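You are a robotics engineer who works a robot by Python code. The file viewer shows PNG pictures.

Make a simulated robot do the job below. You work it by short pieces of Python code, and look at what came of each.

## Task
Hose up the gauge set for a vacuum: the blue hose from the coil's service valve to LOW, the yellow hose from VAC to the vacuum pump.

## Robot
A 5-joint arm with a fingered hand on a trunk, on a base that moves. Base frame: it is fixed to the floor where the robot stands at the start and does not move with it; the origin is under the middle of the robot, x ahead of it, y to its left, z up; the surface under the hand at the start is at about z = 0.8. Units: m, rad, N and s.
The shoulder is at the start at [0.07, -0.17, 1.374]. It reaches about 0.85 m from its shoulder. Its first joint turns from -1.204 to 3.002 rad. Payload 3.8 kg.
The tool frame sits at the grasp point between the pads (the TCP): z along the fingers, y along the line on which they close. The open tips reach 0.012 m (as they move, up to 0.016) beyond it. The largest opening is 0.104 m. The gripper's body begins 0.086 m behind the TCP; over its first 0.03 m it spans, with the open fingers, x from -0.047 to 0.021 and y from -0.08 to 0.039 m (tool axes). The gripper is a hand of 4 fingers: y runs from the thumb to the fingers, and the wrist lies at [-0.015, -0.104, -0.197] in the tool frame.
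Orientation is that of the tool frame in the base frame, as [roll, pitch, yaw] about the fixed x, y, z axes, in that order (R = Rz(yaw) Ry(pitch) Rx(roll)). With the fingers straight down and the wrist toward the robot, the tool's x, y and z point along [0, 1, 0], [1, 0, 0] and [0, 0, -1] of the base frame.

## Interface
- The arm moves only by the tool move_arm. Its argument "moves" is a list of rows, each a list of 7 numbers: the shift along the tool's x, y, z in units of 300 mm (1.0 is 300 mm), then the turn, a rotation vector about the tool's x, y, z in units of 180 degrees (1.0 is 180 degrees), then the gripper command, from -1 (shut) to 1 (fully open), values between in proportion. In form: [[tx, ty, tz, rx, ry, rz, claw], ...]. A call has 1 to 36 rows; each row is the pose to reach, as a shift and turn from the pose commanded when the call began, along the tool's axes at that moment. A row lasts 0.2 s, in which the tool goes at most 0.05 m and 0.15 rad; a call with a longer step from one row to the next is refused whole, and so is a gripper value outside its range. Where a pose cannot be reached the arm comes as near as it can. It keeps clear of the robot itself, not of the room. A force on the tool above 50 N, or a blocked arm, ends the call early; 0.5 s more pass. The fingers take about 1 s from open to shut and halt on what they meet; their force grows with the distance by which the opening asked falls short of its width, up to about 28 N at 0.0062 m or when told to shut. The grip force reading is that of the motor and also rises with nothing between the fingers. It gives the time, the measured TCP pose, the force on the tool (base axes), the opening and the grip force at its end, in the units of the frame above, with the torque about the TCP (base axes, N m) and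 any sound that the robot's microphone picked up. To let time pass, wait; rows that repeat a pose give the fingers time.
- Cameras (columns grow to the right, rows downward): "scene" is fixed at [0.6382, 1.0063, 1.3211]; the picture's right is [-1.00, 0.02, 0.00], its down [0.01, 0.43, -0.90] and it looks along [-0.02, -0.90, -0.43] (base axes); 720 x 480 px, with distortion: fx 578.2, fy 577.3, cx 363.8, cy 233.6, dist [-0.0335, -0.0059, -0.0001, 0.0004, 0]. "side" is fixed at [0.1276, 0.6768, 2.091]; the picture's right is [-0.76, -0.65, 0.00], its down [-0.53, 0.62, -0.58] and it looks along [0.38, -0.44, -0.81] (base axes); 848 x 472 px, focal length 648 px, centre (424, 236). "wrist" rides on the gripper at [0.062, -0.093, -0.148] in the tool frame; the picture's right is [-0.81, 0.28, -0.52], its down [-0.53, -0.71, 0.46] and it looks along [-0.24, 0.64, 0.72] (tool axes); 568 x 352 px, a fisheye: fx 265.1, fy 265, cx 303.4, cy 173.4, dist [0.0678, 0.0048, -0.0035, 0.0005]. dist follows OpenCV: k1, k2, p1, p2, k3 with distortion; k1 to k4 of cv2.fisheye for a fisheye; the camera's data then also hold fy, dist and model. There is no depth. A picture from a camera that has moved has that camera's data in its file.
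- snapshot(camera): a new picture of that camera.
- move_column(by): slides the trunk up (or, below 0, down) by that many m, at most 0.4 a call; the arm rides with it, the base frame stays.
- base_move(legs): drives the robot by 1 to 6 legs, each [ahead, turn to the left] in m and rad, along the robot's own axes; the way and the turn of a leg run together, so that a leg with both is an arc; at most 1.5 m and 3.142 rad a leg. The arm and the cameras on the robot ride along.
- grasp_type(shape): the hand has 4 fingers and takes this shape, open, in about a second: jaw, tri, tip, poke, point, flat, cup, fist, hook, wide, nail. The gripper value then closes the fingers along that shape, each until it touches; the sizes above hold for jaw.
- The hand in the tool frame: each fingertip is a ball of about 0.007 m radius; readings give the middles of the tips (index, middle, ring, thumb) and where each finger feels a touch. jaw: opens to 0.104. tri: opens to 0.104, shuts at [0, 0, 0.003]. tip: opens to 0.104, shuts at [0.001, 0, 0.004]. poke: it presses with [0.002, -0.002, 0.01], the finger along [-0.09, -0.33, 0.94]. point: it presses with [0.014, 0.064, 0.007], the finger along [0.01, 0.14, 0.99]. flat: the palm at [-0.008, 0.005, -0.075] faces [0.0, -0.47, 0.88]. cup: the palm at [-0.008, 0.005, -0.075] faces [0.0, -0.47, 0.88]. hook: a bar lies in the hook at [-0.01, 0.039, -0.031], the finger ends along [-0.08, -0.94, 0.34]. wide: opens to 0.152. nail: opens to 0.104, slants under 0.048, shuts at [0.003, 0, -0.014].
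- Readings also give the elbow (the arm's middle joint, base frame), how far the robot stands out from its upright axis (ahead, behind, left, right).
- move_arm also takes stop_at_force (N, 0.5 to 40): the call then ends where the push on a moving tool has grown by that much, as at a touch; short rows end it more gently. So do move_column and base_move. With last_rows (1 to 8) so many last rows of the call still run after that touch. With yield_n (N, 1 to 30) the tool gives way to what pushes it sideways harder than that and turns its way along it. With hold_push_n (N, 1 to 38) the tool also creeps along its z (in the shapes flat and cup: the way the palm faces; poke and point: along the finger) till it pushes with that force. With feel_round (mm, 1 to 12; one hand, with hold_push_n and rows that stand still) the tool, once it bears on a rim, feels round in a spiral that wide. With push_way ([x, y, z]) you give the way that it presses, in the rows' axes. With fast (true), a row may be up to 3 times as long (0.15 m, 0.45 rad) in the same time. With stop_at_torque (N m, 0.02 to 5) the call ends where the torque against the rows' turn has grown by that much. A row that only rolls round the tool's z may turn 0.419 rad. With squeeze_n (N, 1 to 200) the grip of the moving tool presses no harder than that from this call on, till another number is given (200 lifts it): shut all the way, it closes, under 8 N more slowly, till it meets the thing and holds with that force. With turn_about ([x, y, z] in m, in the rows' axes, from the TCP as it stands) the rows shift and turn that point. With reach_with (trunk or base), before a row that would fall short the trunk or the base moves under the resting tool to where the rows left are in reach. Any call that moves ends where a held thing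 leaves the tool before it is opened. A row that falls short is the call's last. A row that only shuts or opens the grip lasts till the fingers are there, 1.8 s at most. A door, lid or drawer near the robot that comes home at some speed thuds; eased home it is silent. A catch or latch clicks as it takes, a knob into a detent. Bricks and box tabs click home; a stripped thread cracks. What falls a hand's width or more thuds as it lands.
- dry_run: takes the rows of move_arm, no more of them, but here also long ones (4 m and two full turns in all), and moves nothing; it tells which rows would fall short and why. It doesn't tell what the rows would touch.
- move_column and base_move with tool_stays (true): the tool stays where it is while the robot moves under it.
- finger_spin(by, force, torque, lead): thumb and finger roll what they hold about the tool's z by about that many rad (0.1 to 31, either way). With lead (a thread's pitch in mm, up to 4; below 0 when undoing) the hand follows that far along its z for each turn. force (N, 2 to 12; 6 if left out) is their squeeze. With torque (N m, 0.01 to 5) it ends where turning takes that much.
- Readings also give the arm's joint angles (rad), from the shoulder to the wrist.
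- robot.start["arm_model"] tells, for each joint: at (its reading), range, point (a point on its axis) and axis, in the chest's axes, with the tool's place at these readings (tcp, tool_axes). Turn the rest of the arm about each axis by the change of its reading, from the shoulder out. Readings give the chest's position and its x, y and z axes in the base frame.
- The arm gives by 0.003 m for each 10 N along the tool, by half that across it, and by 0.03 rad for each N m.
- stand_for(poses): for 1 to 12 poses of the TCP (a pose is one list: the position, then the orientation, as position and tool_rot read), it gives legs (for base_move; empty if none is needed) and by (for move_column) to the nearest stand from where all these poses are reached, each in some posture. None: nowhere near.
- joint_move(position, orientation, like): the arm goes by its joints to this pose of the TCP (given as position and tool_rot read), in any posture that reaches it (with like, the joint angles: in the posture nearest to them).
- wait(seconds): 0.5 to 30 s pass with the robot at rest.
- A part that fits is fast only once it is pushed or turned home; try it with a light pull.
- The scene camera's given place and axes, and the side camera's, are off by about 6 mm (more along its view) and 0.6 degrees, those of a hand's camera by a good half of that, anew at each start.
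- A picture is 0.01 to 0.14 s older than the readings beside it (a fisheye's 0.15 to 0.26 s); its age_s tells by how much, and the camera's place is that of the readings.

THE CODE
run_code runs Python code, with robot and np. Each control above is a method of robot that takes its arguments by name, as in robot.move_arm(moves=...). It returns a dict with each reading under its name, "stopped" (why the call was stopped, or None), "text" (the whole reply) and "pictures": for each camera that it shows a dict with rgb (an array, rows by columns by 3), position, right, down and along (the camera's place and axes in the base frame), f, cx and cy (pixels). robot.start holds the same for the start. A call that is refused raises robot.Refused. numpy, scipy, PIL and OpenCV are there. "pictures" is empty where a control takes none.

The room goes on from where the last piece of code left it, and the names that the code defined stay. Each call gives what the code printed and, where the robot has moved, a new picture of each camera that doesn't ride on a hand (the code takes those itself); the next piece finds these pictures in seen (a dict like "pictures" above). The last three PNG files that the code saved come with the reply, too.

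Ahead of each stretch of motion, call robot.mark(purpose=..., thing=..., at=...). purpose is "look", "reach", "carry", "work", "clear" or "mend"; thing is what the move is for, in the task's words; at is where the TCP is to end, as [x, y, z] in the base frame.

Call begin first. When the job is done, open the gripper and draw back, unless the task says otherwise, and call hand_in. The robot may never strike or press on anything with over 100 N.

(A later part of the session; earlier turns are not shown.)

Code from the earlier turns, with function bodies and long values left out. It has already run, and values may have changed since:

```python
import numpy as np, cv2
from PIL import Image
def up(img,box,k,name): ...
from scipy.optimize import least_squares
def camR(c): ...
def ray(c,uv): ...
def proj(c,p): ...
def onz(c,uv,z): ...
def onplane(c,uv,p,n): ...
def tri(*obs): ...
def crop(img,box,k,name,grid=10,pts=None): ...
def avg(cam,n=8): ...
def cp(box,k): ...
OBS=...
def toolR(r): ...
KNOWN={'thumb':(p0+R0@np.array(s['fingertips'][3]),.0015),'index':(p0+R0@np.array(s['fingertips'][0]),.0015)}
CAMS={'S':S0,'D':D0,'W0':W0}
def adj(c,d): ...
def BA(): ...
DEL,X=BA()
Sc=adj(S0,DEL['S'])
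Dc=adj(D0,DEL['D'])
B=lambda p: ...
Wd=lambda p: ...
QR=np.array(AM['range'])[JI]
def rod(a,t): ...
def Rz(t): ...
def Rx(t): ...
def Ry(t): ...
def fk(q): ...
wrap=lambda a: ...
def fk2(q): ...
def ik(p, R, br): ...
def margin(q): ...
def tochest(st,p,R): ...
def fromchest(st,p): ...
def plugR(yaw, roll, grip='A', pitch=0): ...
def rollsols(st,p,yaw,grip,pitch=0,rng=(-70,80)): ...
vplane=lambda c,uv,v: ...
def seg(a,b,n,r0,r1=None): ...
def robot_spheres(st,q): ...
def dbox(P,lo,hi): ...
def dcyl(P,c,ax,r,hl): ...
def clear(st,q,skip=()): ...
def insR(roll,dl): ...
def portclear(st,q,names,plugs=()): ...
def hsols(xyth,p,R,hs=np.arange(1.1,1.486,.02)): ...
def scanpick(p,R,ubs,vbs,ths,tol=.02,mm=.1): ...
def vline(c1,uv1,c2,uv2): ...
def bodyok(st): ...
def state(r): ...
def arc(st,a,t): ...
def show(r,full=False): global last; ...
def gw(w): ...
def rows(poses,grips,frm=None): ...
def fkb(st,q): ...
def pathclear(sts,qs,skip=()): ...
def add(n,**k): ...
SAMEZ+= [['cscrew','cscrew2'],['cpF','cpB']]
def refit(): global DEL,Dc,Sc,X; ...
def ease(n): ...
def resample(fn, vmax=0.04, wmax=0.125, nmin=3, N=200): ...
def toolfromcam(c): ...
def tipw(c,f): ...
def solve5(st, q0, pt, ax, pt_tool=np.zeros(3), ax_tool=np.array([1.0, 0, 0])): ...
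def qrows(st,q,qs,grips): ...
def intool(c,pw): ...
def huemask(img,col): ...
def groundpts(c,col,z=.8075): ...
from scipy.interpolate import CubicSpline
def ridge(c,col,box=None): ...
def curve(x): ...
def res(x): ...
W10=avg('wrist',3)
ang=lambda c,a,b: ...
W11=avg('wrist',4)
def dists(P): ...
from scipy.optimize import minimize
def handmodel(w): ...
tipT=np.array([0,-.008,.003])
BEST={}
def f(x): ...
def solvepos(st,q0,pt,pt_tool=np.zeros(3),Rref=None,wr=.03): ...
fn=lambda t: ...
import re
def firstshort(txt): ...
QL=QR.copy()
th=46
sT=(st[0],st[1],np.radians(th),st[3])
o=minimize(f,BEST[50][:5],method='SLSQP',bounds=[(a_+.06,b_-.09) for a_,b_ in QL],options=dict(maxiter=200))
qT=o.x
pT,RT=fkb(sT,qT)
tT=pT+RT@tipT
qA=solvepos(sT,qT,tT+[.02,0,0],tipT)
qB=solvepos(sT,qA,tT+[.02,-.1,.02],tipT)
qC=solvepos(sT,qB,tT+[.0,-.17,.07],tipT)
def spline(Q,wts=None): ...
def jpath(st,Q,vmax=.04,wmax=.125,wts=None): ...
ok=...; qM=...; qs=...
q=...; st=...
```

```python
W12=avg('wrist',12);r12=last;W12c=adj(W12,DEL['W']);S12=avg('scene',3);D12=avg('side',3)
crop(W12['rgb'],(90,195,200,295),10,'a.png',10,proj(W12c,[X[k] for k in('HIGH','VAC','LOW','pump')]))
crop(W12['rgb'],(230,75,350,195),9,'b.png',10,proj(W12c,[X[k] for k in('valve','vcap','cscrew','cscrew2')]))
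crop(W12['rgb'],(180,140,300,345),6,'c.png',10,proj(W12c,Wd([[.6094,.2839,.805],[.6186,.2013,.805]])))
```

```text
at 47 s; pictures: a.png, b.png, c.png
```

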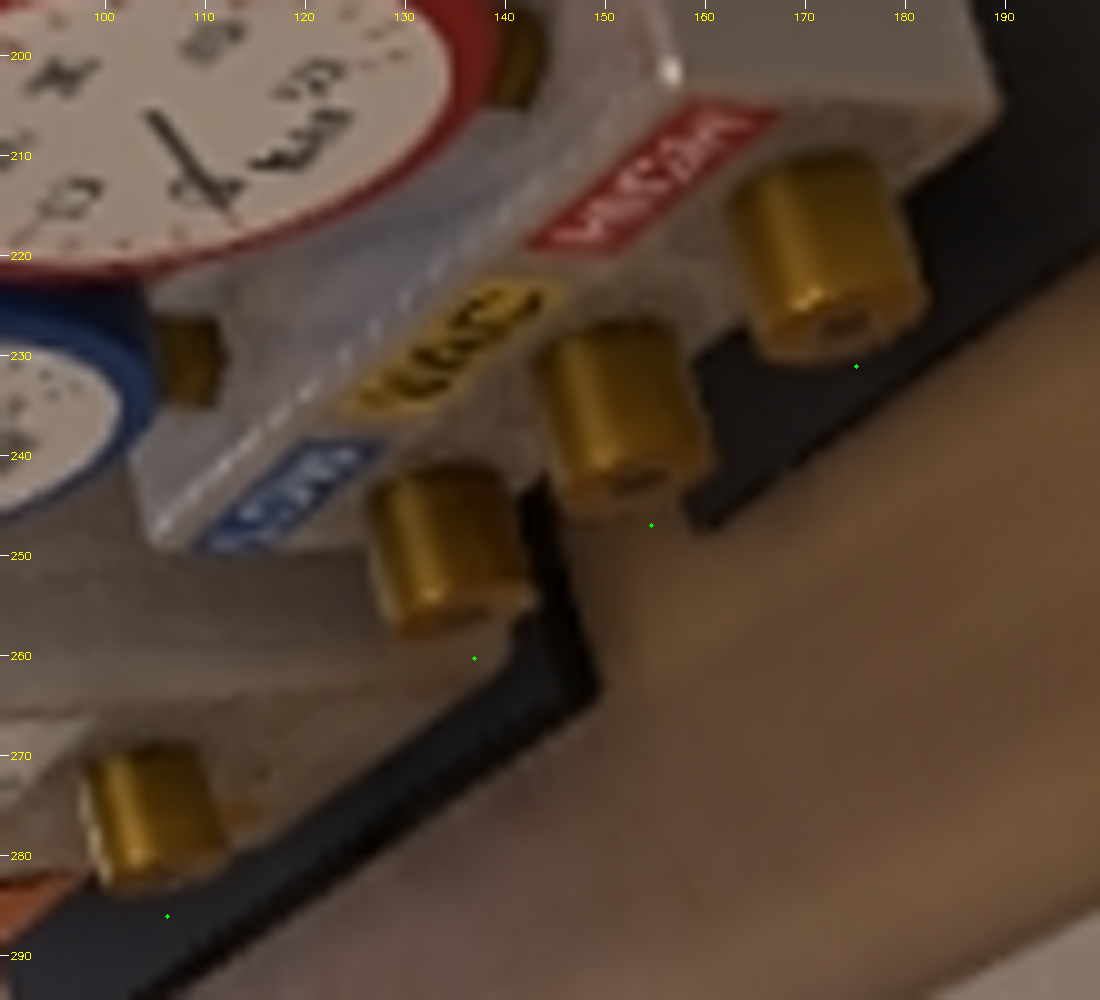

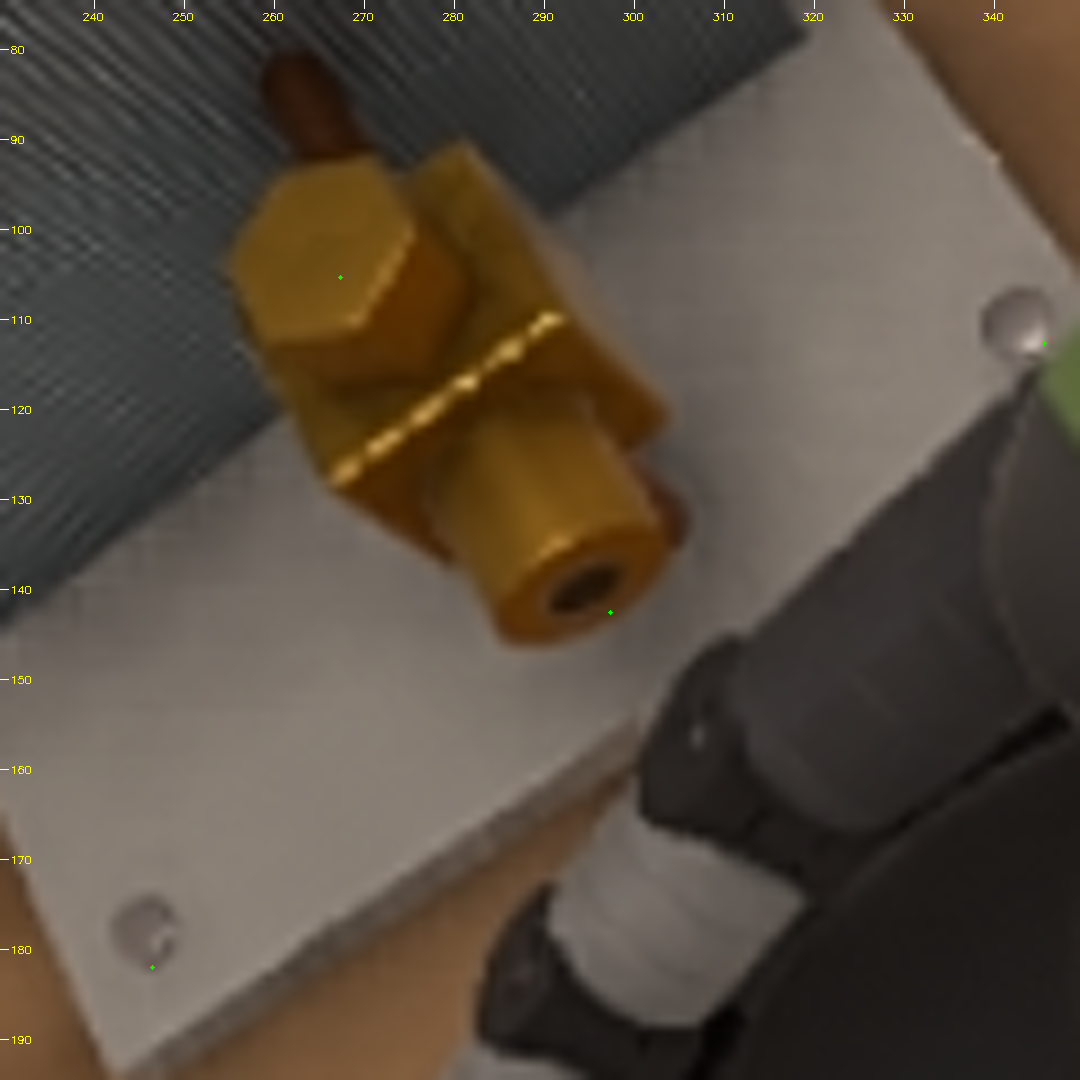

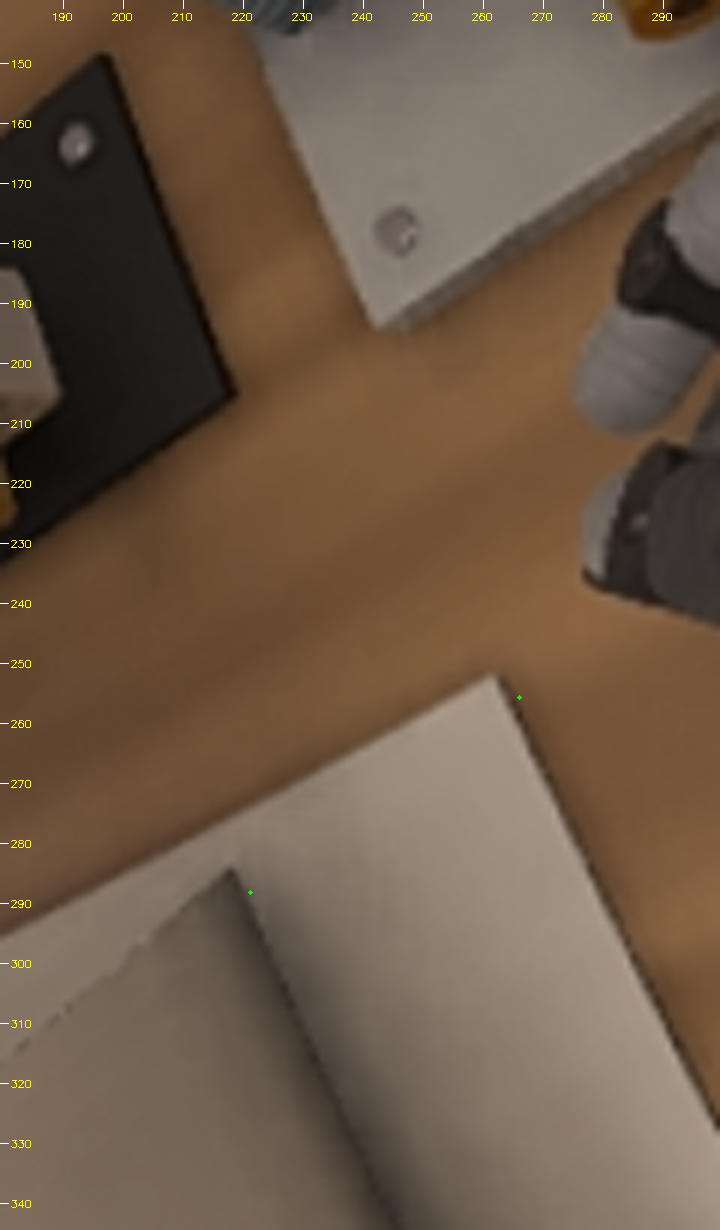

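```python
CAMS['W12']=W12;CAMS['W10']=W10;CAMS['W11']=W11
g1=cp((90,195),10);g2=cp((230,75),9);g3=cp((180,140),6)
add('HIGH',W12=g1(845,319));add('VAC',W12=g1(636,477));add('LOW',W12=g1(466,612));add('pump',W12=g1(167,873))
add('valve',W12=g2(586,587));add('vcap',W12=g2(322,248));add('cscrew',W12=g2(1019,323));add('cscrew2',W12=g2(144,929))
add('sbase',W12=g3(494,673),S=(377.3,328.3));add('ribfoot',W12=g3(232,868),S=(393.5,362))
add('index12',W12=(283.7,204));KNOWN['index12']=(tipw(W12,r12['fingertips'][0]),.0008)
add('ybF',W10=(288,323));add('ytipF',W10=(336.5,320.3),W0=(276.7,125),D=(484.5,149.3))
add('bbN11',W11=(78.5,128),D=(382.7,199.3));add('btipN11',W11=(68,115.5),D=(372.3,206.8),S=(221.7,243.7))
SAMEZ+= [['sbase','ribfoot'],['ybF','ytipF','bbN11']]
ZK={'ybF':.8108,'bbF':.8108}
def BA():
    names=list(OBS);X0=[];wv=[k for k in CAMS if k[0]=='W']
    for n in names:
        X0.append(KNOWN[n][0] if n in KNOWN else tri(*[(CAMS[c],uv) for c,uv in OBS[n].items()])[0])
    nb=18+6*len(wv);x0=np.r_[np.zeros(nb),np.ravel(X0)]
    def res(x,show=False):
        d={'S':x[:6],'D':x[6:12],'W':x[12:18]};dv={k:x[18+6*i:24+6*i] for i,k in enumerate(wv)}
        cs={k:adj(c,d[k[0]]) for k,c in CAMS.items()};cs2={k:(adj(c,dv[k]) if k in dv else c) for k,c in cs.items()}
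        X=dict(zip(names,x[nb:].reshape(-1,3)));r=[]
        for k,sc in(('S',1),('D',1),('W',.6)):
            r+=list(d[k][:3]/(np.array([.004,.004,.008])*sc))+list(d[k][3:]/(.007*sc))
        for k in wv: r+=list(dv[k][:3]/.0009)+list(dv[k][3:]/.0025)
        for n in names:
            for c,uv in OBS[n].items():
                e=proj((cs if n in KNOWN else cs2)[c],X[n])-uv;r+=list(e/.45)
                if show and np.abs(e).max()>.9: print('  res',n,c,e)
            if n in KNOWN: r+=list((X[n]-KNOWN[n][0])/KNOWN[n][1])
            if n in ZK: r.append((X[n][2]-ZK[n])/.001)
        for g in SAMEZ:
            z=np.array([X[n][2] for n in g]);r+=list((z-z.mean())/.0004)
        if show: print({k:v.round(4) for k,v in dv.items()})
        return np.array(r)
    o=least_squares(res,x0,x_scale=.003,loss='soft_l1',f_scale=2);res(o.x,True);x=o.x
    return {'S':x[:6],'D':x[6:12],'W':x[12:18]},dict(zip(names,x[nb:].reshape(-1,3)))
refit()
for k in ['valve','HIGH','VAC','LOW','pump','signtop1','sbase','ribfoot','A','C','bbF','ybF','ytipF','bbN11','btipN11','vcap','coiltopC']: print(k,B(X[k]))
tp12=[tipw(W12,f_) for f_ in r12['fingertips']]
c1=crop(S12['rgb'],(335,200,415,260),12,None,10,proj(Sc,tp12));c2=crop(D12['rgb'],(380,265,460,325),12,None,10,proj(Dc,tp12))
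Image.fromarray(np.vstack([c1,c2])).save('b.png')
```

```text
{'W0': array([ 0.    ,  0.0002, -0.0005,  0.0004,  0.0002,  0.0009]), 'W2': array([-0.0002, -0.0008,  0.0027,  0.0018,  0.0006,  0.0018]), 'W3': array([-0.0002,  0.0008, -0.0003, -0.0015, -0.0005, -0.0002]), 'W12': array([ 0.0002,  0.0013, -0.0002, -0.0029,  0.0005, -0.0011]), 'W10': array([ 0.0001,  0.0015, -0.0005, -0.002 ,  0.    ,  0.0001]), 'W11': array([-0.0003,  0.0013, -0.0001, -0.0029, -0.0013, -0.0041])}
{'S': array([ 0.0015,  0.001 ,  0.0061, -0.0121,  0.0073,  0.0067]), 'D': array([ 0.0004,  0.0001,  0.0055,  0.0009, -0.0004,  0.0028]), 'W': array([ 0.0047,  0.0013, -0.0052, -0.001 ,  0.0038, -0.0052])}
valve [0.6856 0.0895 0.869 ]
HIGH [0.6857 0.2641 0.8695]
VAC [0.6854 0.3079 0.8697]
LOW [0.6854 0.3516 0.8695]
pump [0.6823 0.4499 0.8695]
signtop1 [0.5803 0.2067 1.062 ]
sbase [0.6214 0.2058 0.8038]
ribfoot [0.612  0.2887 0.8038]
A [ 0.604  -0.2763  0.8056]
C [ 0.6034 -0.0515  0.8057]
bbF [ 0.8736 -0.3724  0.8112]
ybF [ 0.7374 -0.3964  0.8112]
ytipF [ 0.7451 -0.4322  0.8112]
bbN11 [ 0.8687 -0.1394  0.8114]
btipN11 [ 0.876  -0.1065  0.8114]
vcap [0.7166 0.0892 0.9012]
coiltopC [0.8034 0.035  0.981 ]
at 47 s; pictures: b.png
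```

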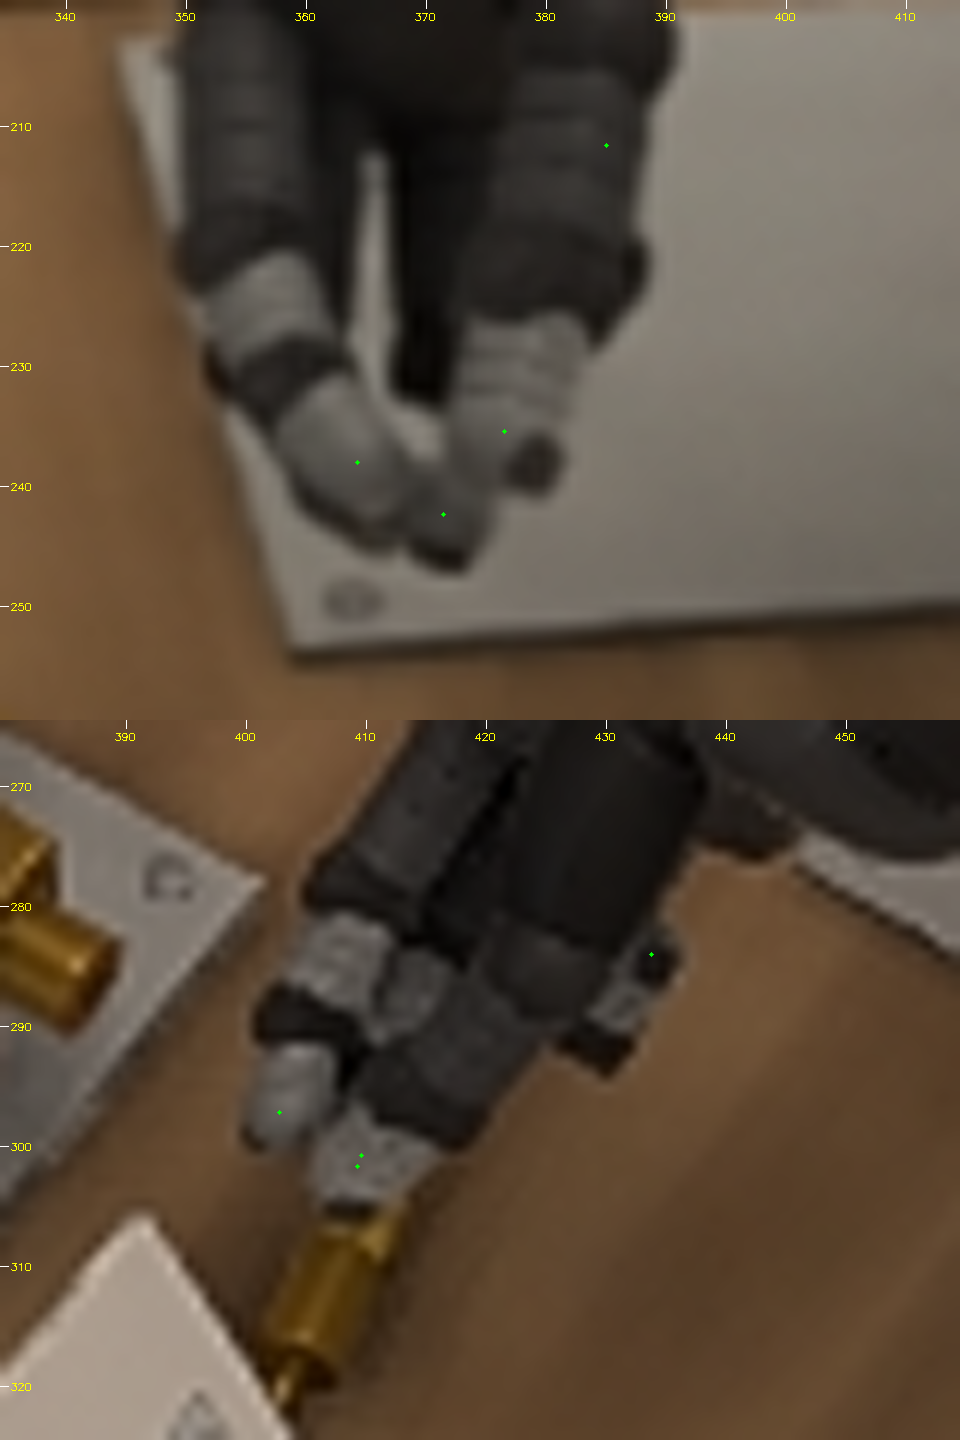

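```python
PORT={k:B(X[k]) for k in('valve','HIGH','VAC','LOW','pump')}
_d0=dists
def dists(P): return _d0(P-[.0025,.004,0])
st,q,p,R=state(last);tT=np.array([.612-.29*(.845-.804)+.007,.291,.845])
qT=solvepos(st,qT,tT,tipT);qA=solvepos(st,qT,tT+[.015,0,0],tipT);qB=solvepos(st,qA,tT+[.015,-.1,.02],tipT);qE=solvepos(st,qT,tT+[-.008,0,0],tipT)
qs=jpath(st,[q,qB,qA],.025,.1);print(pathclear([st]*len(qs),qs),pathclear([st],[qE]),qA,qE)
t_=robot.dry_run(moves=qrows(st,q,qs+[qE],gw(.003)))['text'];print(t_[:200])
assert firstshort(t_) is None
r=robot.move_arm(moves=qrows(st,q,qs,gw(.003)));st,q,p,R=show(r)
W13=avg('wrist',4);S13=avg('scene',3);D13=avg('side',3)
crop(W13['rgb'],(0,0,568,352),2,'a.png',20)
crop(S13['rgb'],(290,100,500,380),4,'b.png',20)
```

```text
{'sign': 0.013, 'gus0': 0.012, 'gauge': 0.043, 'coil': 0.047, 'table': 0.012} {'sign': 0.009, 'gus0': -0.007, 'gauge': 0.066, 'table': 0.012} [-0.132  -0.0693  1.6784 -0.9062  1.8267] [-0.177  -0.1065  1.7121 -0.8952  1.7966]
every row is in reach
fingertips at the last pose, as now bent (base frame): [[0.581, 0.359, 0.838], [0.568, 0.351, 0.828], [0.554, 0.298, 0.859], [0.562, 0.359, 0.846]]
t 49.1 stopped None | base [0.2128 0.0098] hd 45.8 h 1.3776 q [-0.129 -0.068  1.677 -0.911  1.824]
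  tcp [0.6278 0.2863 0.8418] x [0.7541 0.3491 0.5564] y [ 0.6565 -0.3736 -0.6553] F [ 0.9282  0.1962 -0.5   ] M [-0.0287  0.0133 -0.01  ] w 0.0032 gf 0.0
   fingertips: [[0.0095, 0.0082, 0.0043], [-0.009, 0.0095, 0.0041], [-0.0255, -0.0072, -0.0549], [-0.0002, -0.0091, 0.0024]]
   joints allow a turn about the tool's z of: [0.0, 0.0]
at 49 s; pictures: scene, side, a.png, b.png
```

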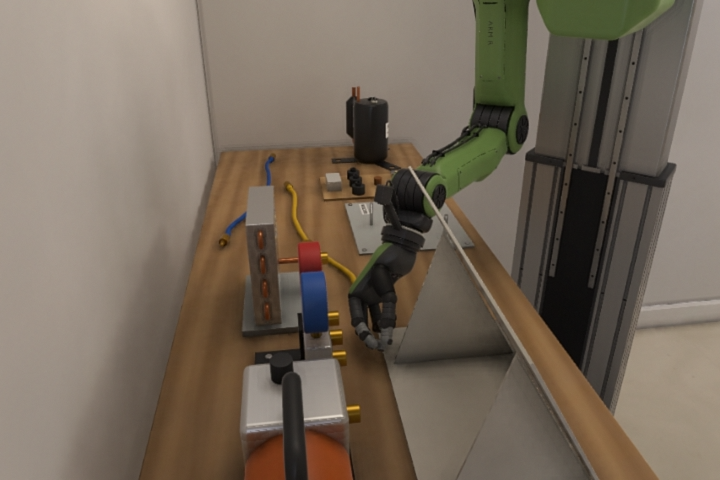

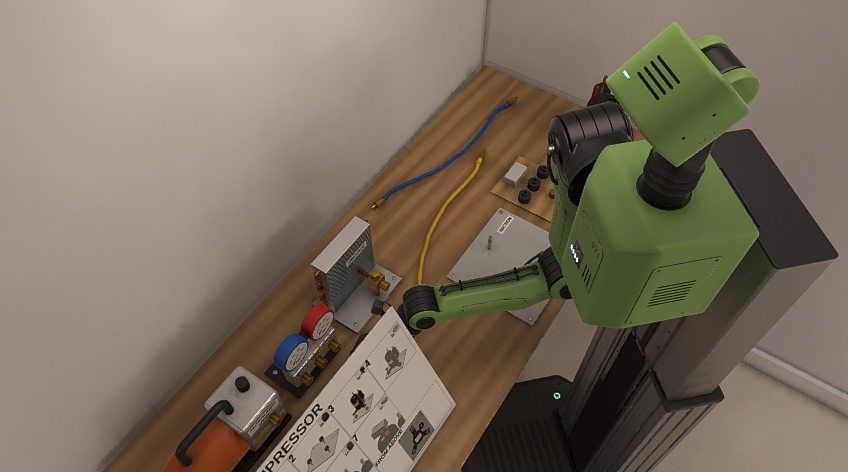

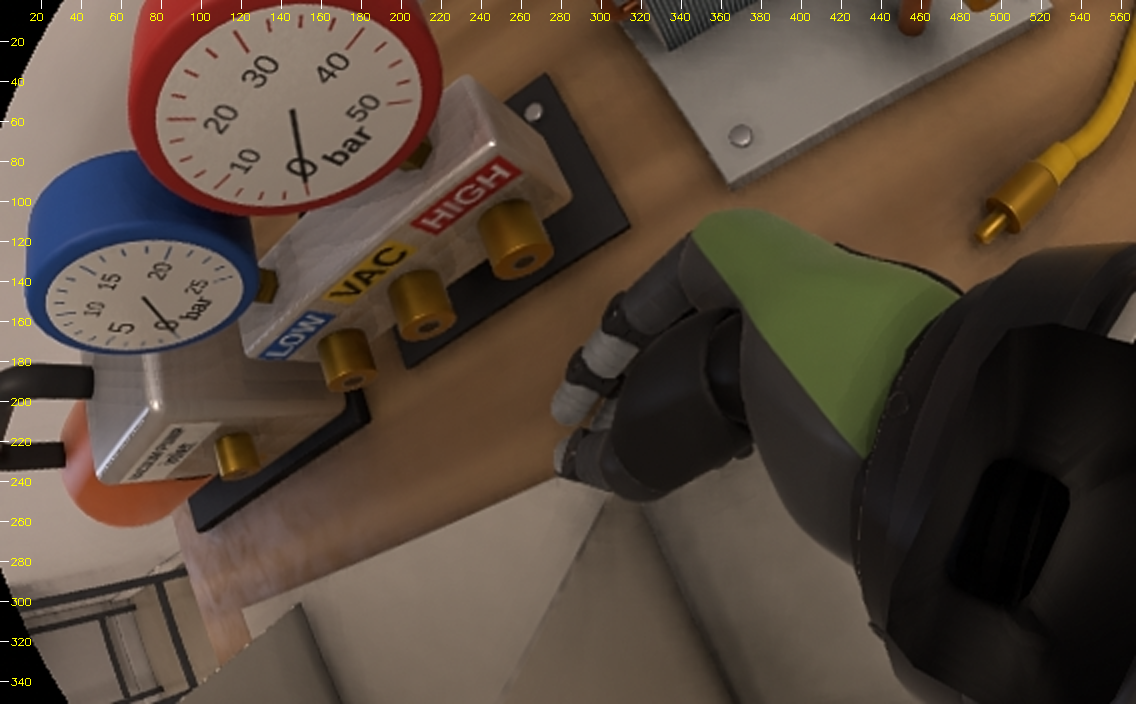

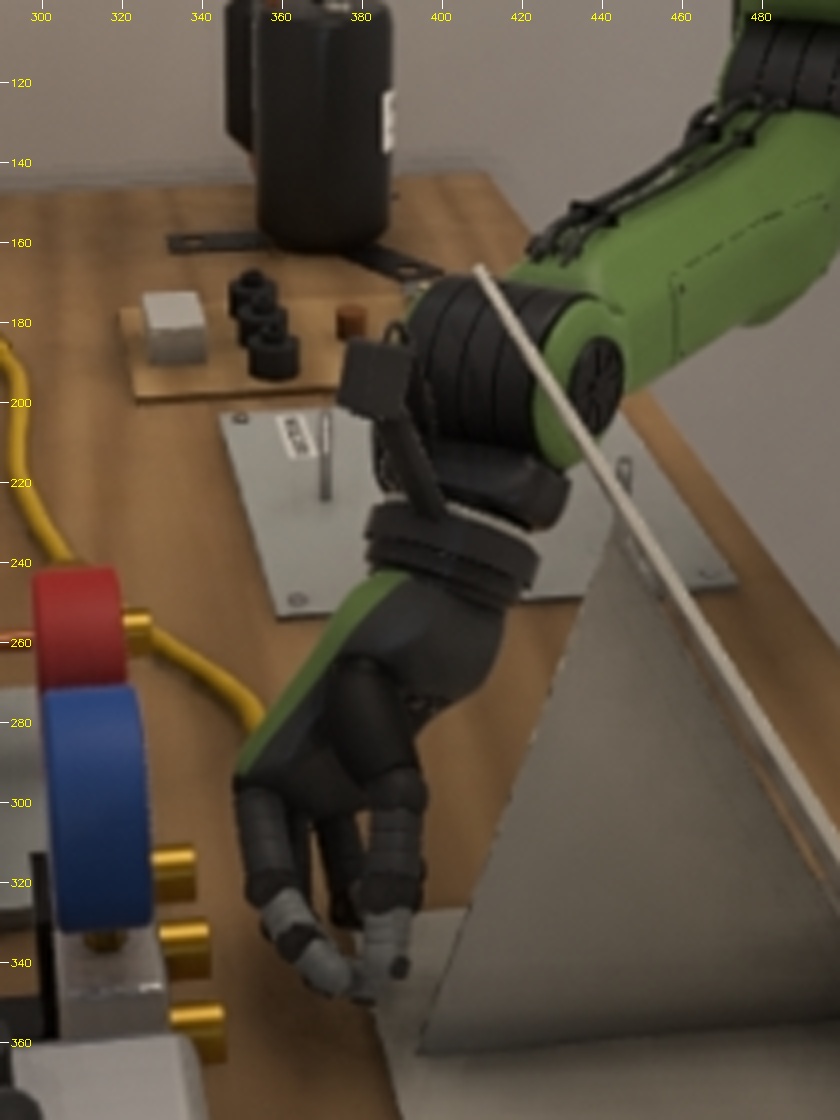

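```python
def f2(x):
    p_,R_=fkb(st,x);A=robot_spheres(st,x);D=dists(A[:,:3])
    return -min((D['sign']-A[:,3]).min(),.018,(D['table']-A[:,3]).min()+.008)+3*np.linalg.norm(p_+R_@tipT-(tT+[-.008,0,0]))+.02*np.linalg.norm(x-q)
qE=minimize(f2,qE,method='SLSQP',bounds=[(a_+.03,b_-.09) for a_,b_ in QL],options=dict(maxiter=200)).x
print(qE,pathclear([st],[qE]),fkb(st,qE)[0]+fkb(st,qE)[1]@tipT)
qs=[q+(qE-q)*t for t in np.linspace(0,1,13)[1:]]
r=robot.move_arm(moves=qrows(st,q,qs,gw(.003)),stop_at_force=3);st,q,p,R=show(r);print('thumb',p+R@np.array(r['fingertips'][3]))
W14=avg('wrist',4);S14=avg('scene',3);D14=avg('side',3)
crop(W14['rgb'],(0,0,568,352),2,'a.png',20)
crop(S14['rgb'],(290,100,500,380),4,'b.png',20)
df=np.abs(S14['rgb'].astype(int)-S13['rgb']).sum(2);Image.fromarray(np.clip(df*3,0,255).astype(np.uint8)).save('c.png')
```

```text
[-0.1823 -0.1088  1.716  -0.894   1.816 ] {'sign': 0.01, 'gus0': -0.007, 'gauge': 0.066, 'table': 0.011} [0.5991 0.291  0.845 ]
t 52.0 stopped None | base [0.2128 0.0098] hd 45.8 h 1.3776 q [-0.185 -0.11   1.721 -0.895  1.815]
  tcp [0.604  0.2867 0.8423] x [0.7673 0.3303 0.5497] y [ 0.6407 -0.3578 -0.6793] F [ 0.815  -0.7974  1.1   ] M [ 0.0298 -0.0034  0.01  ] w 0.0029 gf 0.1
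   fingertips: [[0.0095, 0.0082, 0.0043], [-0.009, 0.0095, 0.0041], [-0.0255, -0.0072, -0.0549], [-0.001, -0.0093, 0.0039]]
   touch: [-, -, -, [-0.0062, -0.013, 0.0038]]
   joints allow a turn about the tool's z of: [0.0, 0.0]
thumb [0.5972 0.2931 0.8462]
at 52 s; pictures: scene, side, a.png, b.png, c.png
```

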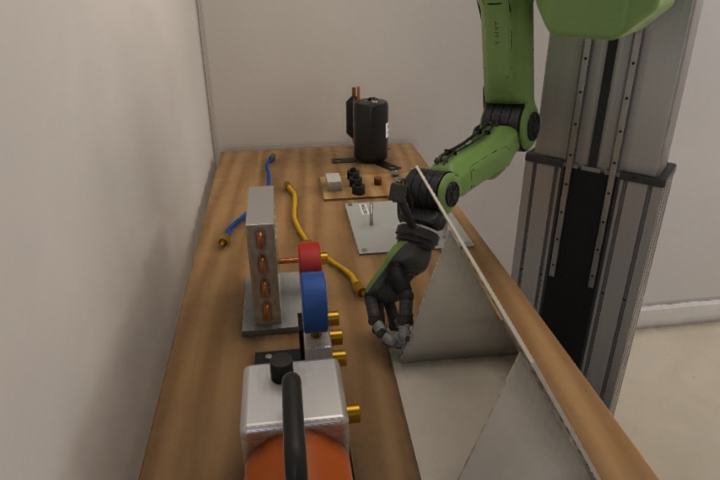

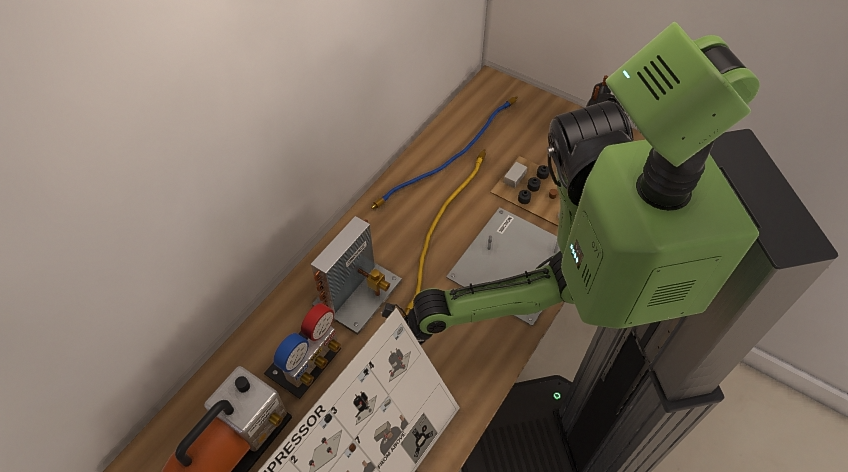

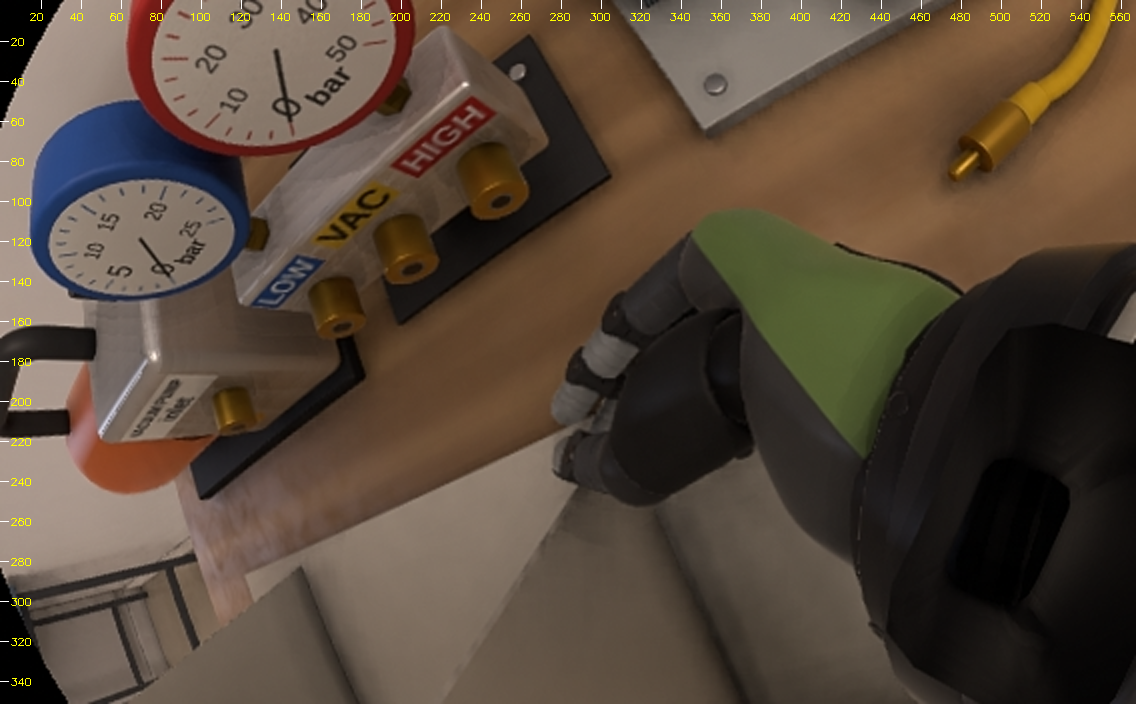

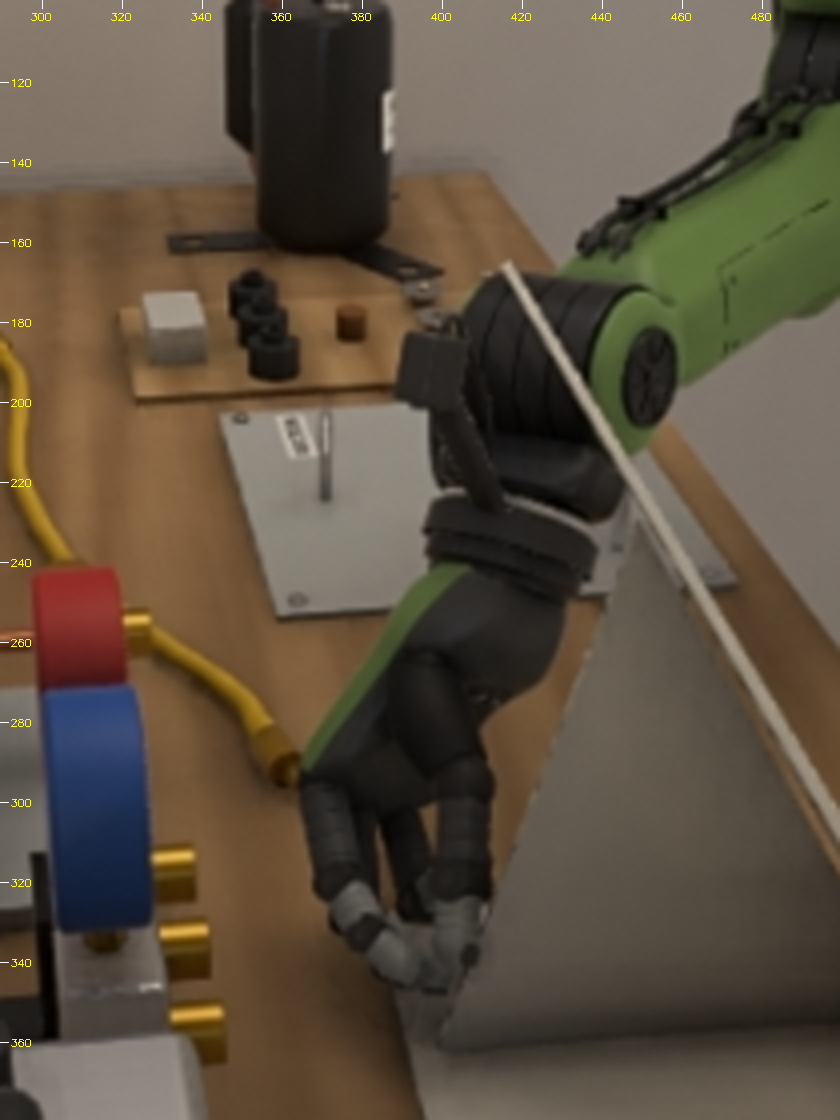

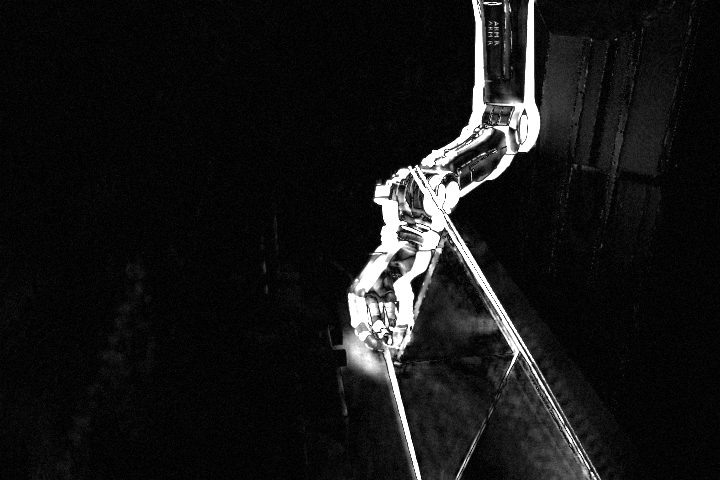

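```python
S14c=adj(S14,DEL['S']);D14c=adj(D14,DEL['D']);W13c=adj(W13,DEL['W']);W14c=adj(W14,DEL['W'])
crop(D14['rgb'],(230,295,480,472),4,'a.png',20)
crop(S14['rgb'],(380,150,620,480),3,'b.png',20)
print('table end',[B(onz(W13c,uv,.802)) for uv in[(88,258),(98,300),(108,330)]],'sign far corner',B(onz(W13c,(121,304),.804)),B(onz(W14c,(122.5,285.5),.804)),'rib2',B(onz(W13c,(149.5,301),.804)),B(onz(W14c,(150.5,282.5),.804)))
W11c=adj(W11,DEL['W']);g=groundpts(W11c,'blue',.807)
vs=np.arange(g[:,1].min()+.002,g[:,1].max(),.01);us=np.array([g[np.abs(g[:,1]-v_)<.004,0].mean() for v_ in vs]);print('blue incl boots',np.hypot(np.diff(us),np.diff(vs)).sum()+.006,vs[[0,-1]])
print(B(onz(W11c,(331.5,327),.811)),B(onz(W11c,(78.5,128),.811)))
```

```text
table end [array([0.7196, 0.6979, 0.802 ]), array([0.6458, 0.7078, 0.802 ]), array([0.5919, 0.7106, 0.802 ])] sign far corner [0.6249 0.6242 0.804 ] [0.6268 0.6207 0.804 ] rib2 [0.6146 0.5438 0.804 ] [0.6128 0.5401 0.804 ]
blue incl boots 0.5030520157906235 [-0.6227 -0.1427]
[ 0.7819 -0.622   0.811 ] [ 0.8733 -0.1363  0.811 ]
at 52 s; pictures: a.png, b.png
```

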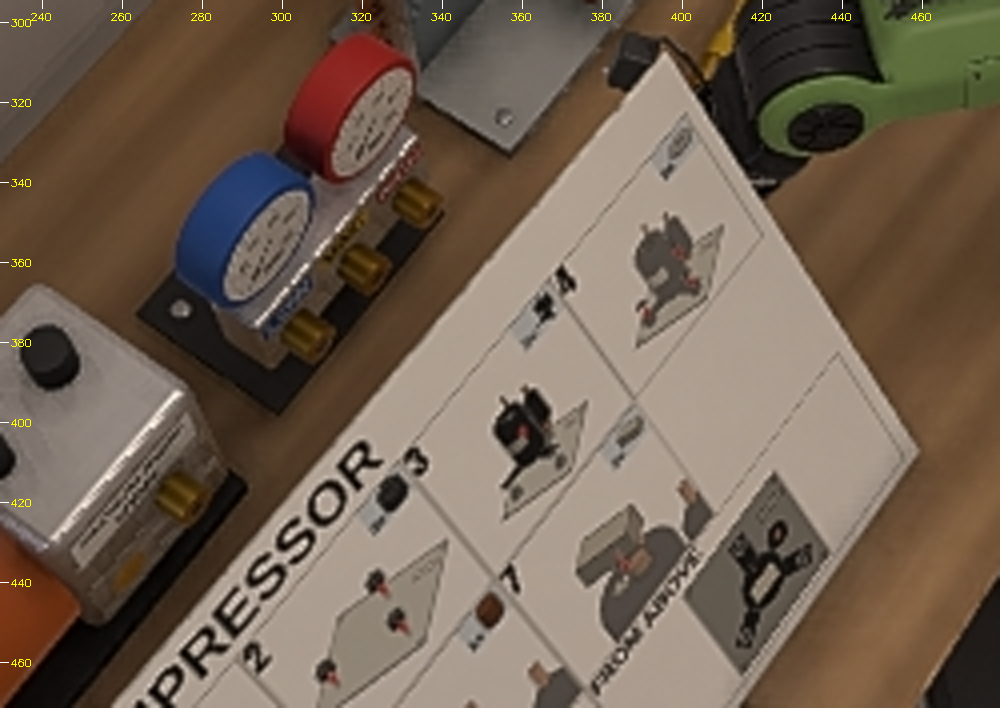

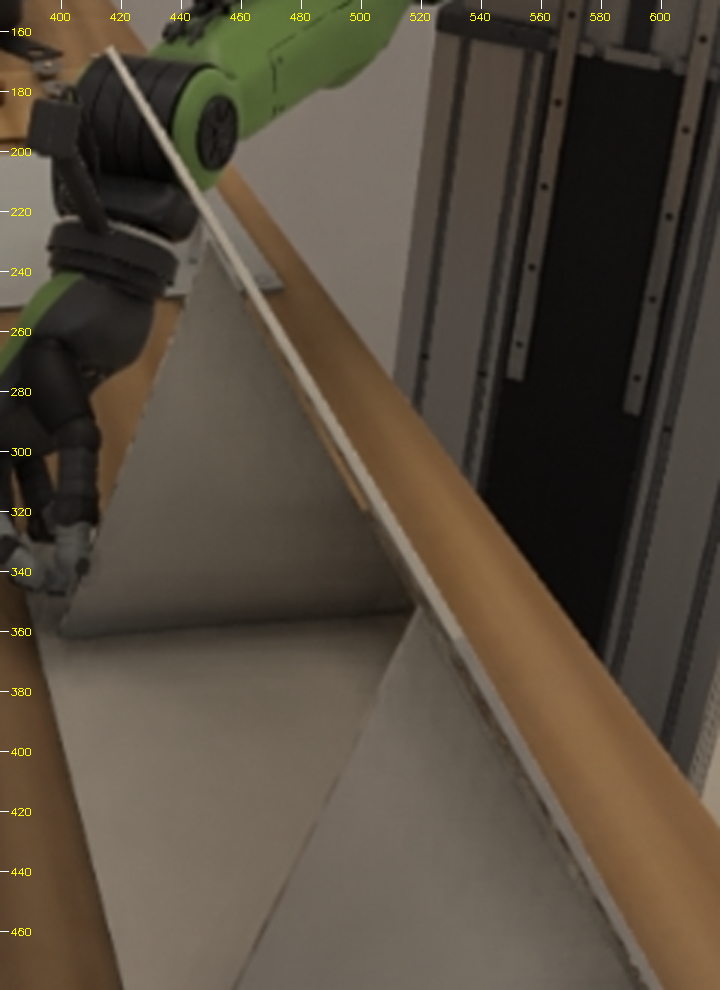

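```python
EI=.013;WL=.8;LH=.47;NS=18;RH=.005
SC=np.array([.526,.415,0.])
def signT(pose): # du,dv,rot about the footprint centre; returns world->original-sign-frame map
    Rs=Rz(pose[2]);c=SC+[pose[0],pose[1],0]
    return lambda P:(P-c)@Rs+SC
nE=np.array([.201,0,.0586]);nE/=np.linalg.norm(nE);FOOT=np.array([.612,.288,.804])
def nodes(x,p0_):
    az,el=x[:NS],x[NS:];T=np.c_[np.cos(az)*np.cos(el),np.sin(az)*np.cos(el),np.sin(el)]
    return np.vstack([p0_,p0_+np.cumsum(T,0)*LH/NS]),T
def rodE(x,p0_,t0,t1):
    P_,T=nodes(x,p0_);l=LH/NS
    e=EI/(2*l)*(np.sum(np.diff(T,axis=0)**2)+2*np.sum((T[0]-t0)**2)+(0 if t1 is None else 2*np.sum((T[-1]-t1)**2)))
    return e+WL*l*P_[:,2].sum()+(.25*P_[-1,2] if t1 is None else 0)
def gusgap(P_,T_,gv=.288):
    Q=T_(P_);d=Q[:,1]-gv;idx=np.nonzero(d[:-1]*d[1:]<=0)[0]
    if len(idx)==0: return .05
    out=[]
    for i in idx:
        t=d[i]/(d[i]-d[i+1]);c=Q[i]+t*(Q[i+1]-Q[i]);tt=(Q[i+1]-Q[i]);tt/=np.linalg.norm(tt)
        s_=abs(tt[1])/np.hypot(tt[1],tt@nE);out.append(((c-FOOT)@nE)*s_-RH-.0015)
    return min(out)
def solveU(pa,pb,pose,x0=None,up=0.):
    T_=signT(pose);t0=np.array([-1.,0,0]);t1=np.array([1.,0,0]);sg=np.sign(pb[1]-pa[1])
    if x0 is None:
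        s_=(np.arange(NS)+.5)/NS;x0=np.r_[np.pi-sg*np.pi*s_,up*np.sin(2*np.pi*s_)]
    cons=[dict(type='eq',fun=lambda x:(nodes(x,pa)[0][-1]-pb)*20),
          dict(type='ineq',fun=lambda x:20*np.r_[gusgap(nodes(x,pa)[0],T_),nodes(x,pa)[0][:,2]-.809])]
    o=minimize(lambda x:rodE(x,pa,t0,t1)*10,x0,method='SLSQP',constraints=cons,options=dict(maxiter=400,ftol=1e-10));return o.x,o.fun/10
bL=PORT['LOW']-[.040,0,0];bV=PORT['valve']-[.040,0,0];bC=PORT['VAC']-[.040,0,0];bP=PORT['pump']-[.040,0,0]
far=(-.3,0,0)
xb,Eb=solveU(bL,bV,far);xy,Ey=solveU(bC,bP,far)
print('blue free',Eb,'\n',nodes(xb,bL)[0][::2],'\nyellow free',Ey,'\n',nodes(xy,bC)[0][::2])
def evalpose(pose):
    x=xb
    for k in np.linspace(0,1,5): 
        ps=(pose[0]-.08*(1-k),pose[1],pose[2]);x,E=solveU(bL,bV,ps,x+np.r_[np.zeros(NS),.03*np.sin(2*np.pi*(np.arange(NS)+.5)/NS)])
    Fu=-(solveU(bL,bV,(pose[0]+.001,pose[1],pose[2]),x)[1]-E)/.001;Fv=-(solveU(bL,bV,(pose[0],pose[1]+.001,pose[2]),x)[1]-E)/.001
    P_=nodes(x,bL)[0];e=Rz(pose[2])@(np.array([.598,.288,0])-SC)+SC+[pose[0],pose[1],0]
    disp=[np.linalg.norm(Rz(pose[2])@np.array([u_-SC[0],0,0])-[u_-SC[0],0,0]+[pose[0],pose[1],0]) for u_ in(.43,.505,.526,.58)]
    print(np.round(pose[:2],3),round(np.degrees(pose[2])),'edge',e[:2].round(3),'F on sign',round(Fu,2),round(Fv,2),'zmax',P_[:,2].max().round(3),'disp',np.round(disp,3))
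    return x
for pose in[(0,0,0),(-.04,0,0),(-.04,0,-12),(-.04,0,-20),(-.04,0,-26),(-.035,.015,-20),(-.035,.015,-26),(-.025,.025,-26)]:
    evalpose((pose[0],pose[1],np.radians(pose[2])))
```

```text
blue free 0.4878152887312117 
 [[0.6454 0.3516 0.8695]
 [0.5936 0.3462 0.8677]
 [0.5452 0.3274 0.8639]
 [0.5062 0.2933 0.8598]
 [0.484  0.2464 0.8572]
 [0.4841 0.1945 0.8571]
 [0.5064 0.1477 0.8595]
 [0.5454 0.1136 0.8635]
 [0.5938 0.0948 0.8673]
 [0.6456 0.0895 0.869 ]] 
yellow free 0.5911748329126494 
 [[0.6454 0.3079 0.8697]
 [0.5934 0.3036 0.8677]
 [0.5415 0.3011 0.8632]
 [0.4916 0.314  0.8576]
 [0.4562 0.3512 0.8534]
 [0.455  0.4024 0.8533]
 [0.4888 0.441  0.8575]
 [0.5383 0.4554 0.863 ]
 [0.5902 0.4539 0.8676]
 [0.6423 0.4499 0.8695]]
[0 0] 0 edge [0.598 0.288] F on sign 7.53 11.05 zmax 0.987 disp [0. 0. 0. 0.]
[-0.04  0.  ] 0 edge [0.558 0.288] F on sign -2.54 1.61 zmax 0.924 disp [0.04 0.04 0.04 0.04]
[-0.04  0.  ] -12 edge [0.53  0.276] F on sign -1.72 1.14 zmax 0.906 disp [0.043 0.04  0.04  0.043]
[-0.04  0.  ] -20 edge [0.51  0.271] F on sign -1.23 0.71 zmax 0.888 disp [0.047 0.039 0.04  0.047]
[-0.04  0.  ] -26 edge [0.495 0.269] F on sign -0.62 0.35 zmax 0.87 disp [0.052 0.039 0.04  0.051]
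[-0.035  0.015] -20 edge [0.515 0.286] F on sign -0.96 0.79 zmax 0.877 disp [0.056 0.04  0.038 0.038]
[-0.035  0.015] -26 edge [0.5   0.284] F on sign -0.37 0.2 zmax 0.869 disp [0.062 0.041 0.038 0.041]
[-0.025  0.025] -26 edge [0.51  0.294] F on sign -0.43 0.37 zmax 0.869 disp [0.069 0.041 0.035 0.03 ]
at 52 s; pictures: none, as the robot has not moved
```

```python
SIGN=(-.0055,0.,np.radians(-1.6))
def dsign(P,pose):
    Q=signT(pose)(P)-[.0025,.004,0];D=_d0(Q);return {k:D[k] for k in('sign','gus0','gus1')}
def dists(P):
    D=_d0(P-[.0025,.004,0]);D.update(dsign(P,SIGN));return D
def pivpose(phi,piv=np.array([.526,.6,0])):
    c=Rz(phi)@(SC-piv)+piv-SC;return (c[0],c[1],phi)
def signpt(pose,pt): return Rz(pose[2])@(np.array(pt)-SC)+SC+[pose[0],pose[1],0]
def selfok(q): return q[1]-np.interp(q[0],[-1,-.45,-.25,.5,.75],[.05,.03,-.14,-.14,-.24])
def pushpath(sT,q0,phis,zt=.845):
    out=[];qc=q0.copy();worst=1
    for ph in phis:
        pose=pivpose(np.radians(ph))
        def parts(x):
            p_,R_=fkb(sT,x);t_=p_+R_@tipT;tg=signpt(pose,[.612-.29*(t_[2]-.804)+.007,.290,t_[2]])
            A=robot_spheres(sT,x);D=_d0(A[:,:3]-[.0025,.004,0]);D.update(dsign(A[:,:3],pose));far=np.linalg.norm(A[:,:3]-t_,axis=1)>.03
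            c=np.r_[[(v-A[:,3]).min() for k,v in D.items() if k not in('gus0','table')],(D['gus0']-A[:,3])[far].min()+.015,(D['table']-A[:,3]).min()+.008]
            return (t_-tg)[:2],c,t_[2]
        o=minimize(lambda y:-y[5]*10+2*np.sum((y[:5]-qc)**2)*.2+20*(parts(y[:5])[2]-zt)**2,np.r_[qc,0.],method='SLSQP',
            constraints=[dict(type='eq',fun=lambda y:parts(y[:5])[0]*10),dict(type='ineq',fun=lambda y:np.r_[(parts(y[:5])[1]-y[5])*10,selfok(y[:5]),.885-parts(y[:5])[2]])],
            bounds=[(a_+.06,b_-.06) for a_,b_ in QR]+[(-1,.025)],options=dict(maxiter=60))
        qc=o.x[:5];e_,c,z_=parts(qc);out.append((ph,qc,np.linalg.norm(e_),c.min(),z_))
    return out
st,q,p,R=state(last)
for o in pushpath(st,q,[-2,-5,-8,-12,-16,-20,-24,-27]): print(o[0],o[1],np.round(o[2:],4))
```

```text
-2 [-0.1993 -0.11    1.7269 -0.8815  1.823 ] [0.     0.0186 0.8451]
-5 [-0.2373 -0.1386  1.7765 -0.91    1.81  ] [0.     0.0231 0.8496]
-8 [-0.2315 -0.14    1.7742 -0.9338  1.5   ] [0.     0.0224 0.8409]
-12 [-0.0973 -0.14    1.7243 -1.3031  1.3189] [0.     0.0153 0.8292]
-16 [ 0.1364 -0.14    1.4585 -1.6715  1.2263] [0.     0.0049 0.8176]
-20 [ 0.2789 -0.14    1.12   -1.6921  1.2327] [ 0.     -0.0292  0.7858]
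-24 [ 0.3377 -0.14    0.8652 -1.5368  1.2502] [ 0.     -0.071   0.7443]
-27 [ 0.3579 -0.14    0.7046 -1.364   1.2552] [ 0.     -0.1041  0.7109]
at 52 s; pictures: none, as the robot has not moved
```

```python
def tipof(st,q): 
    p_,R_=fkb(st,q);return p_+R_@tipT
q1=solvepos(st,q,tipof(st,q)+[0.0,.004,0],tipT);print(q1,selfok(q1))
tgt=signpt(pivpose(np.radians(-26)),[.607,.292,.845]);print(tgt,pivpose(np.radians(-26)))
o=least_squares(lambda x:(tipof(arc(st,*x),q)-tgt)[:2],[-.1,.2]);LEG=o.x;print(LEG,arc(st,*LEG))
for t in np.linspace(0,1,6):
    s_=arc(st,*(LEG*t));t_=tipof(s_,q)
    ph=least_squares(lambda a_:(signT(pivpose(a_[0]))(t_[None])[0,0]-.607),[-.1]).x[0];SIGN=pivpose(ph)
    print(round(t,1),t_,round(np.degrees(ph),1),signT(SIGN)(t_[None])[0],pathclear([s_],[q]))
SIGN=pivpose(np.radians(-1.6))
robot.mark(purpose='work',thing='loose sign in front of the ports: slide it aside to make room for the hoses',at=[float(x) for x in Wd(tgt)])
r=robot.base_move(legs=[[float(LEG[0]/2),float(LEG[1]/2)]],stop_at_force=7);st,q,p,R=show(r)
W15=avg('wrist',3);S15=avg('scene',3);D15=avg('side',3)
crop(W15['rgb'],(0,0,568,352),2,'a.png',20)
crop(S15['rgb'],(340,100,620,480),3,'b.png',20)
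```

```text
[-0.1763 -0.115   1.7118 -0.8944  1.8119] 0.025038881579208194
[0.4638 0.2877 0.845 ] (np.float64(-0.08109866215597933), np.float64(0.01872310143465411), np.float64(-0.4537856055185257))
[-0.1032  0.2226] (np.float64(0.14966218032524764), np.float64(-0.07157108770962105), np.float64(1.02227725921755), np.float64(1.3775999999999997))
0.0 [0.5985 0.2908 0.846 ] -1.6 [0.607  0.2929 0.846 ] {'sign': 0.015, 'gus0': -0.003, 'gauge': 0.067, 'table': 0.012}
0.2 [0.5715 0.2926 0.846 ] -6.7 [0.607 0.3   0.846] {'sign': 0.018, 'gus0': -0.0, 'table': 0.012}
0.4 [0.5445 0.2931 0.846 ] -11.8 [0.607  0.3034 0.846 ] {'sign': 0.024, 'gus0': 0.003, 'table': 0.012}
0.6 [0.5175 0.2925 0.846 ] -16.8 [0.607  0.3033 0.846 ] {'sign': 0.035, 'gus0': 0.004, 'table': 0.012}
0.8 [0.4906 0.2907 0.846 ] -21.6 [0.607  0.2994 0.846 ] {'sign': 0.049, 'gus0': 0.003, 'table': 0.012}
1.0 [0.4638 0.2877 0.846 ] -26.0 [0.607 0.292 0.846] {'sign': 0.062, 'gus0': -0.0, 'table': 0.012}
t 54.0 stopped None | base [ 0.1787 -0.0283] hd 52.3 h 1.3776 q [-0.183 -0.11   1.721 -0.895  1.813]
  tcp [0.5359 0.2913 0.8433] x [0.7238 0.4159 0.5505] y [ 0.6783 -0.2825 -0.6784] F [-0.3207 -0.1648  0.1   ] M [ 0.0176 -0.0221 -0.01  ] w 0.0032 gf 0.1
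   fingertips: [[0.0095, 0.0082, 0.0043], [-0.009, 0.0095, 0.0041], [-0.0255, -0.0072, -0.0549], [-0.001, -0.0093, 0.0039]]
   touch: [-, -, -, [-0.008, -0.0167, -0.0053]]
at 54 s; pictures: scene, side, a.png, b.png
```

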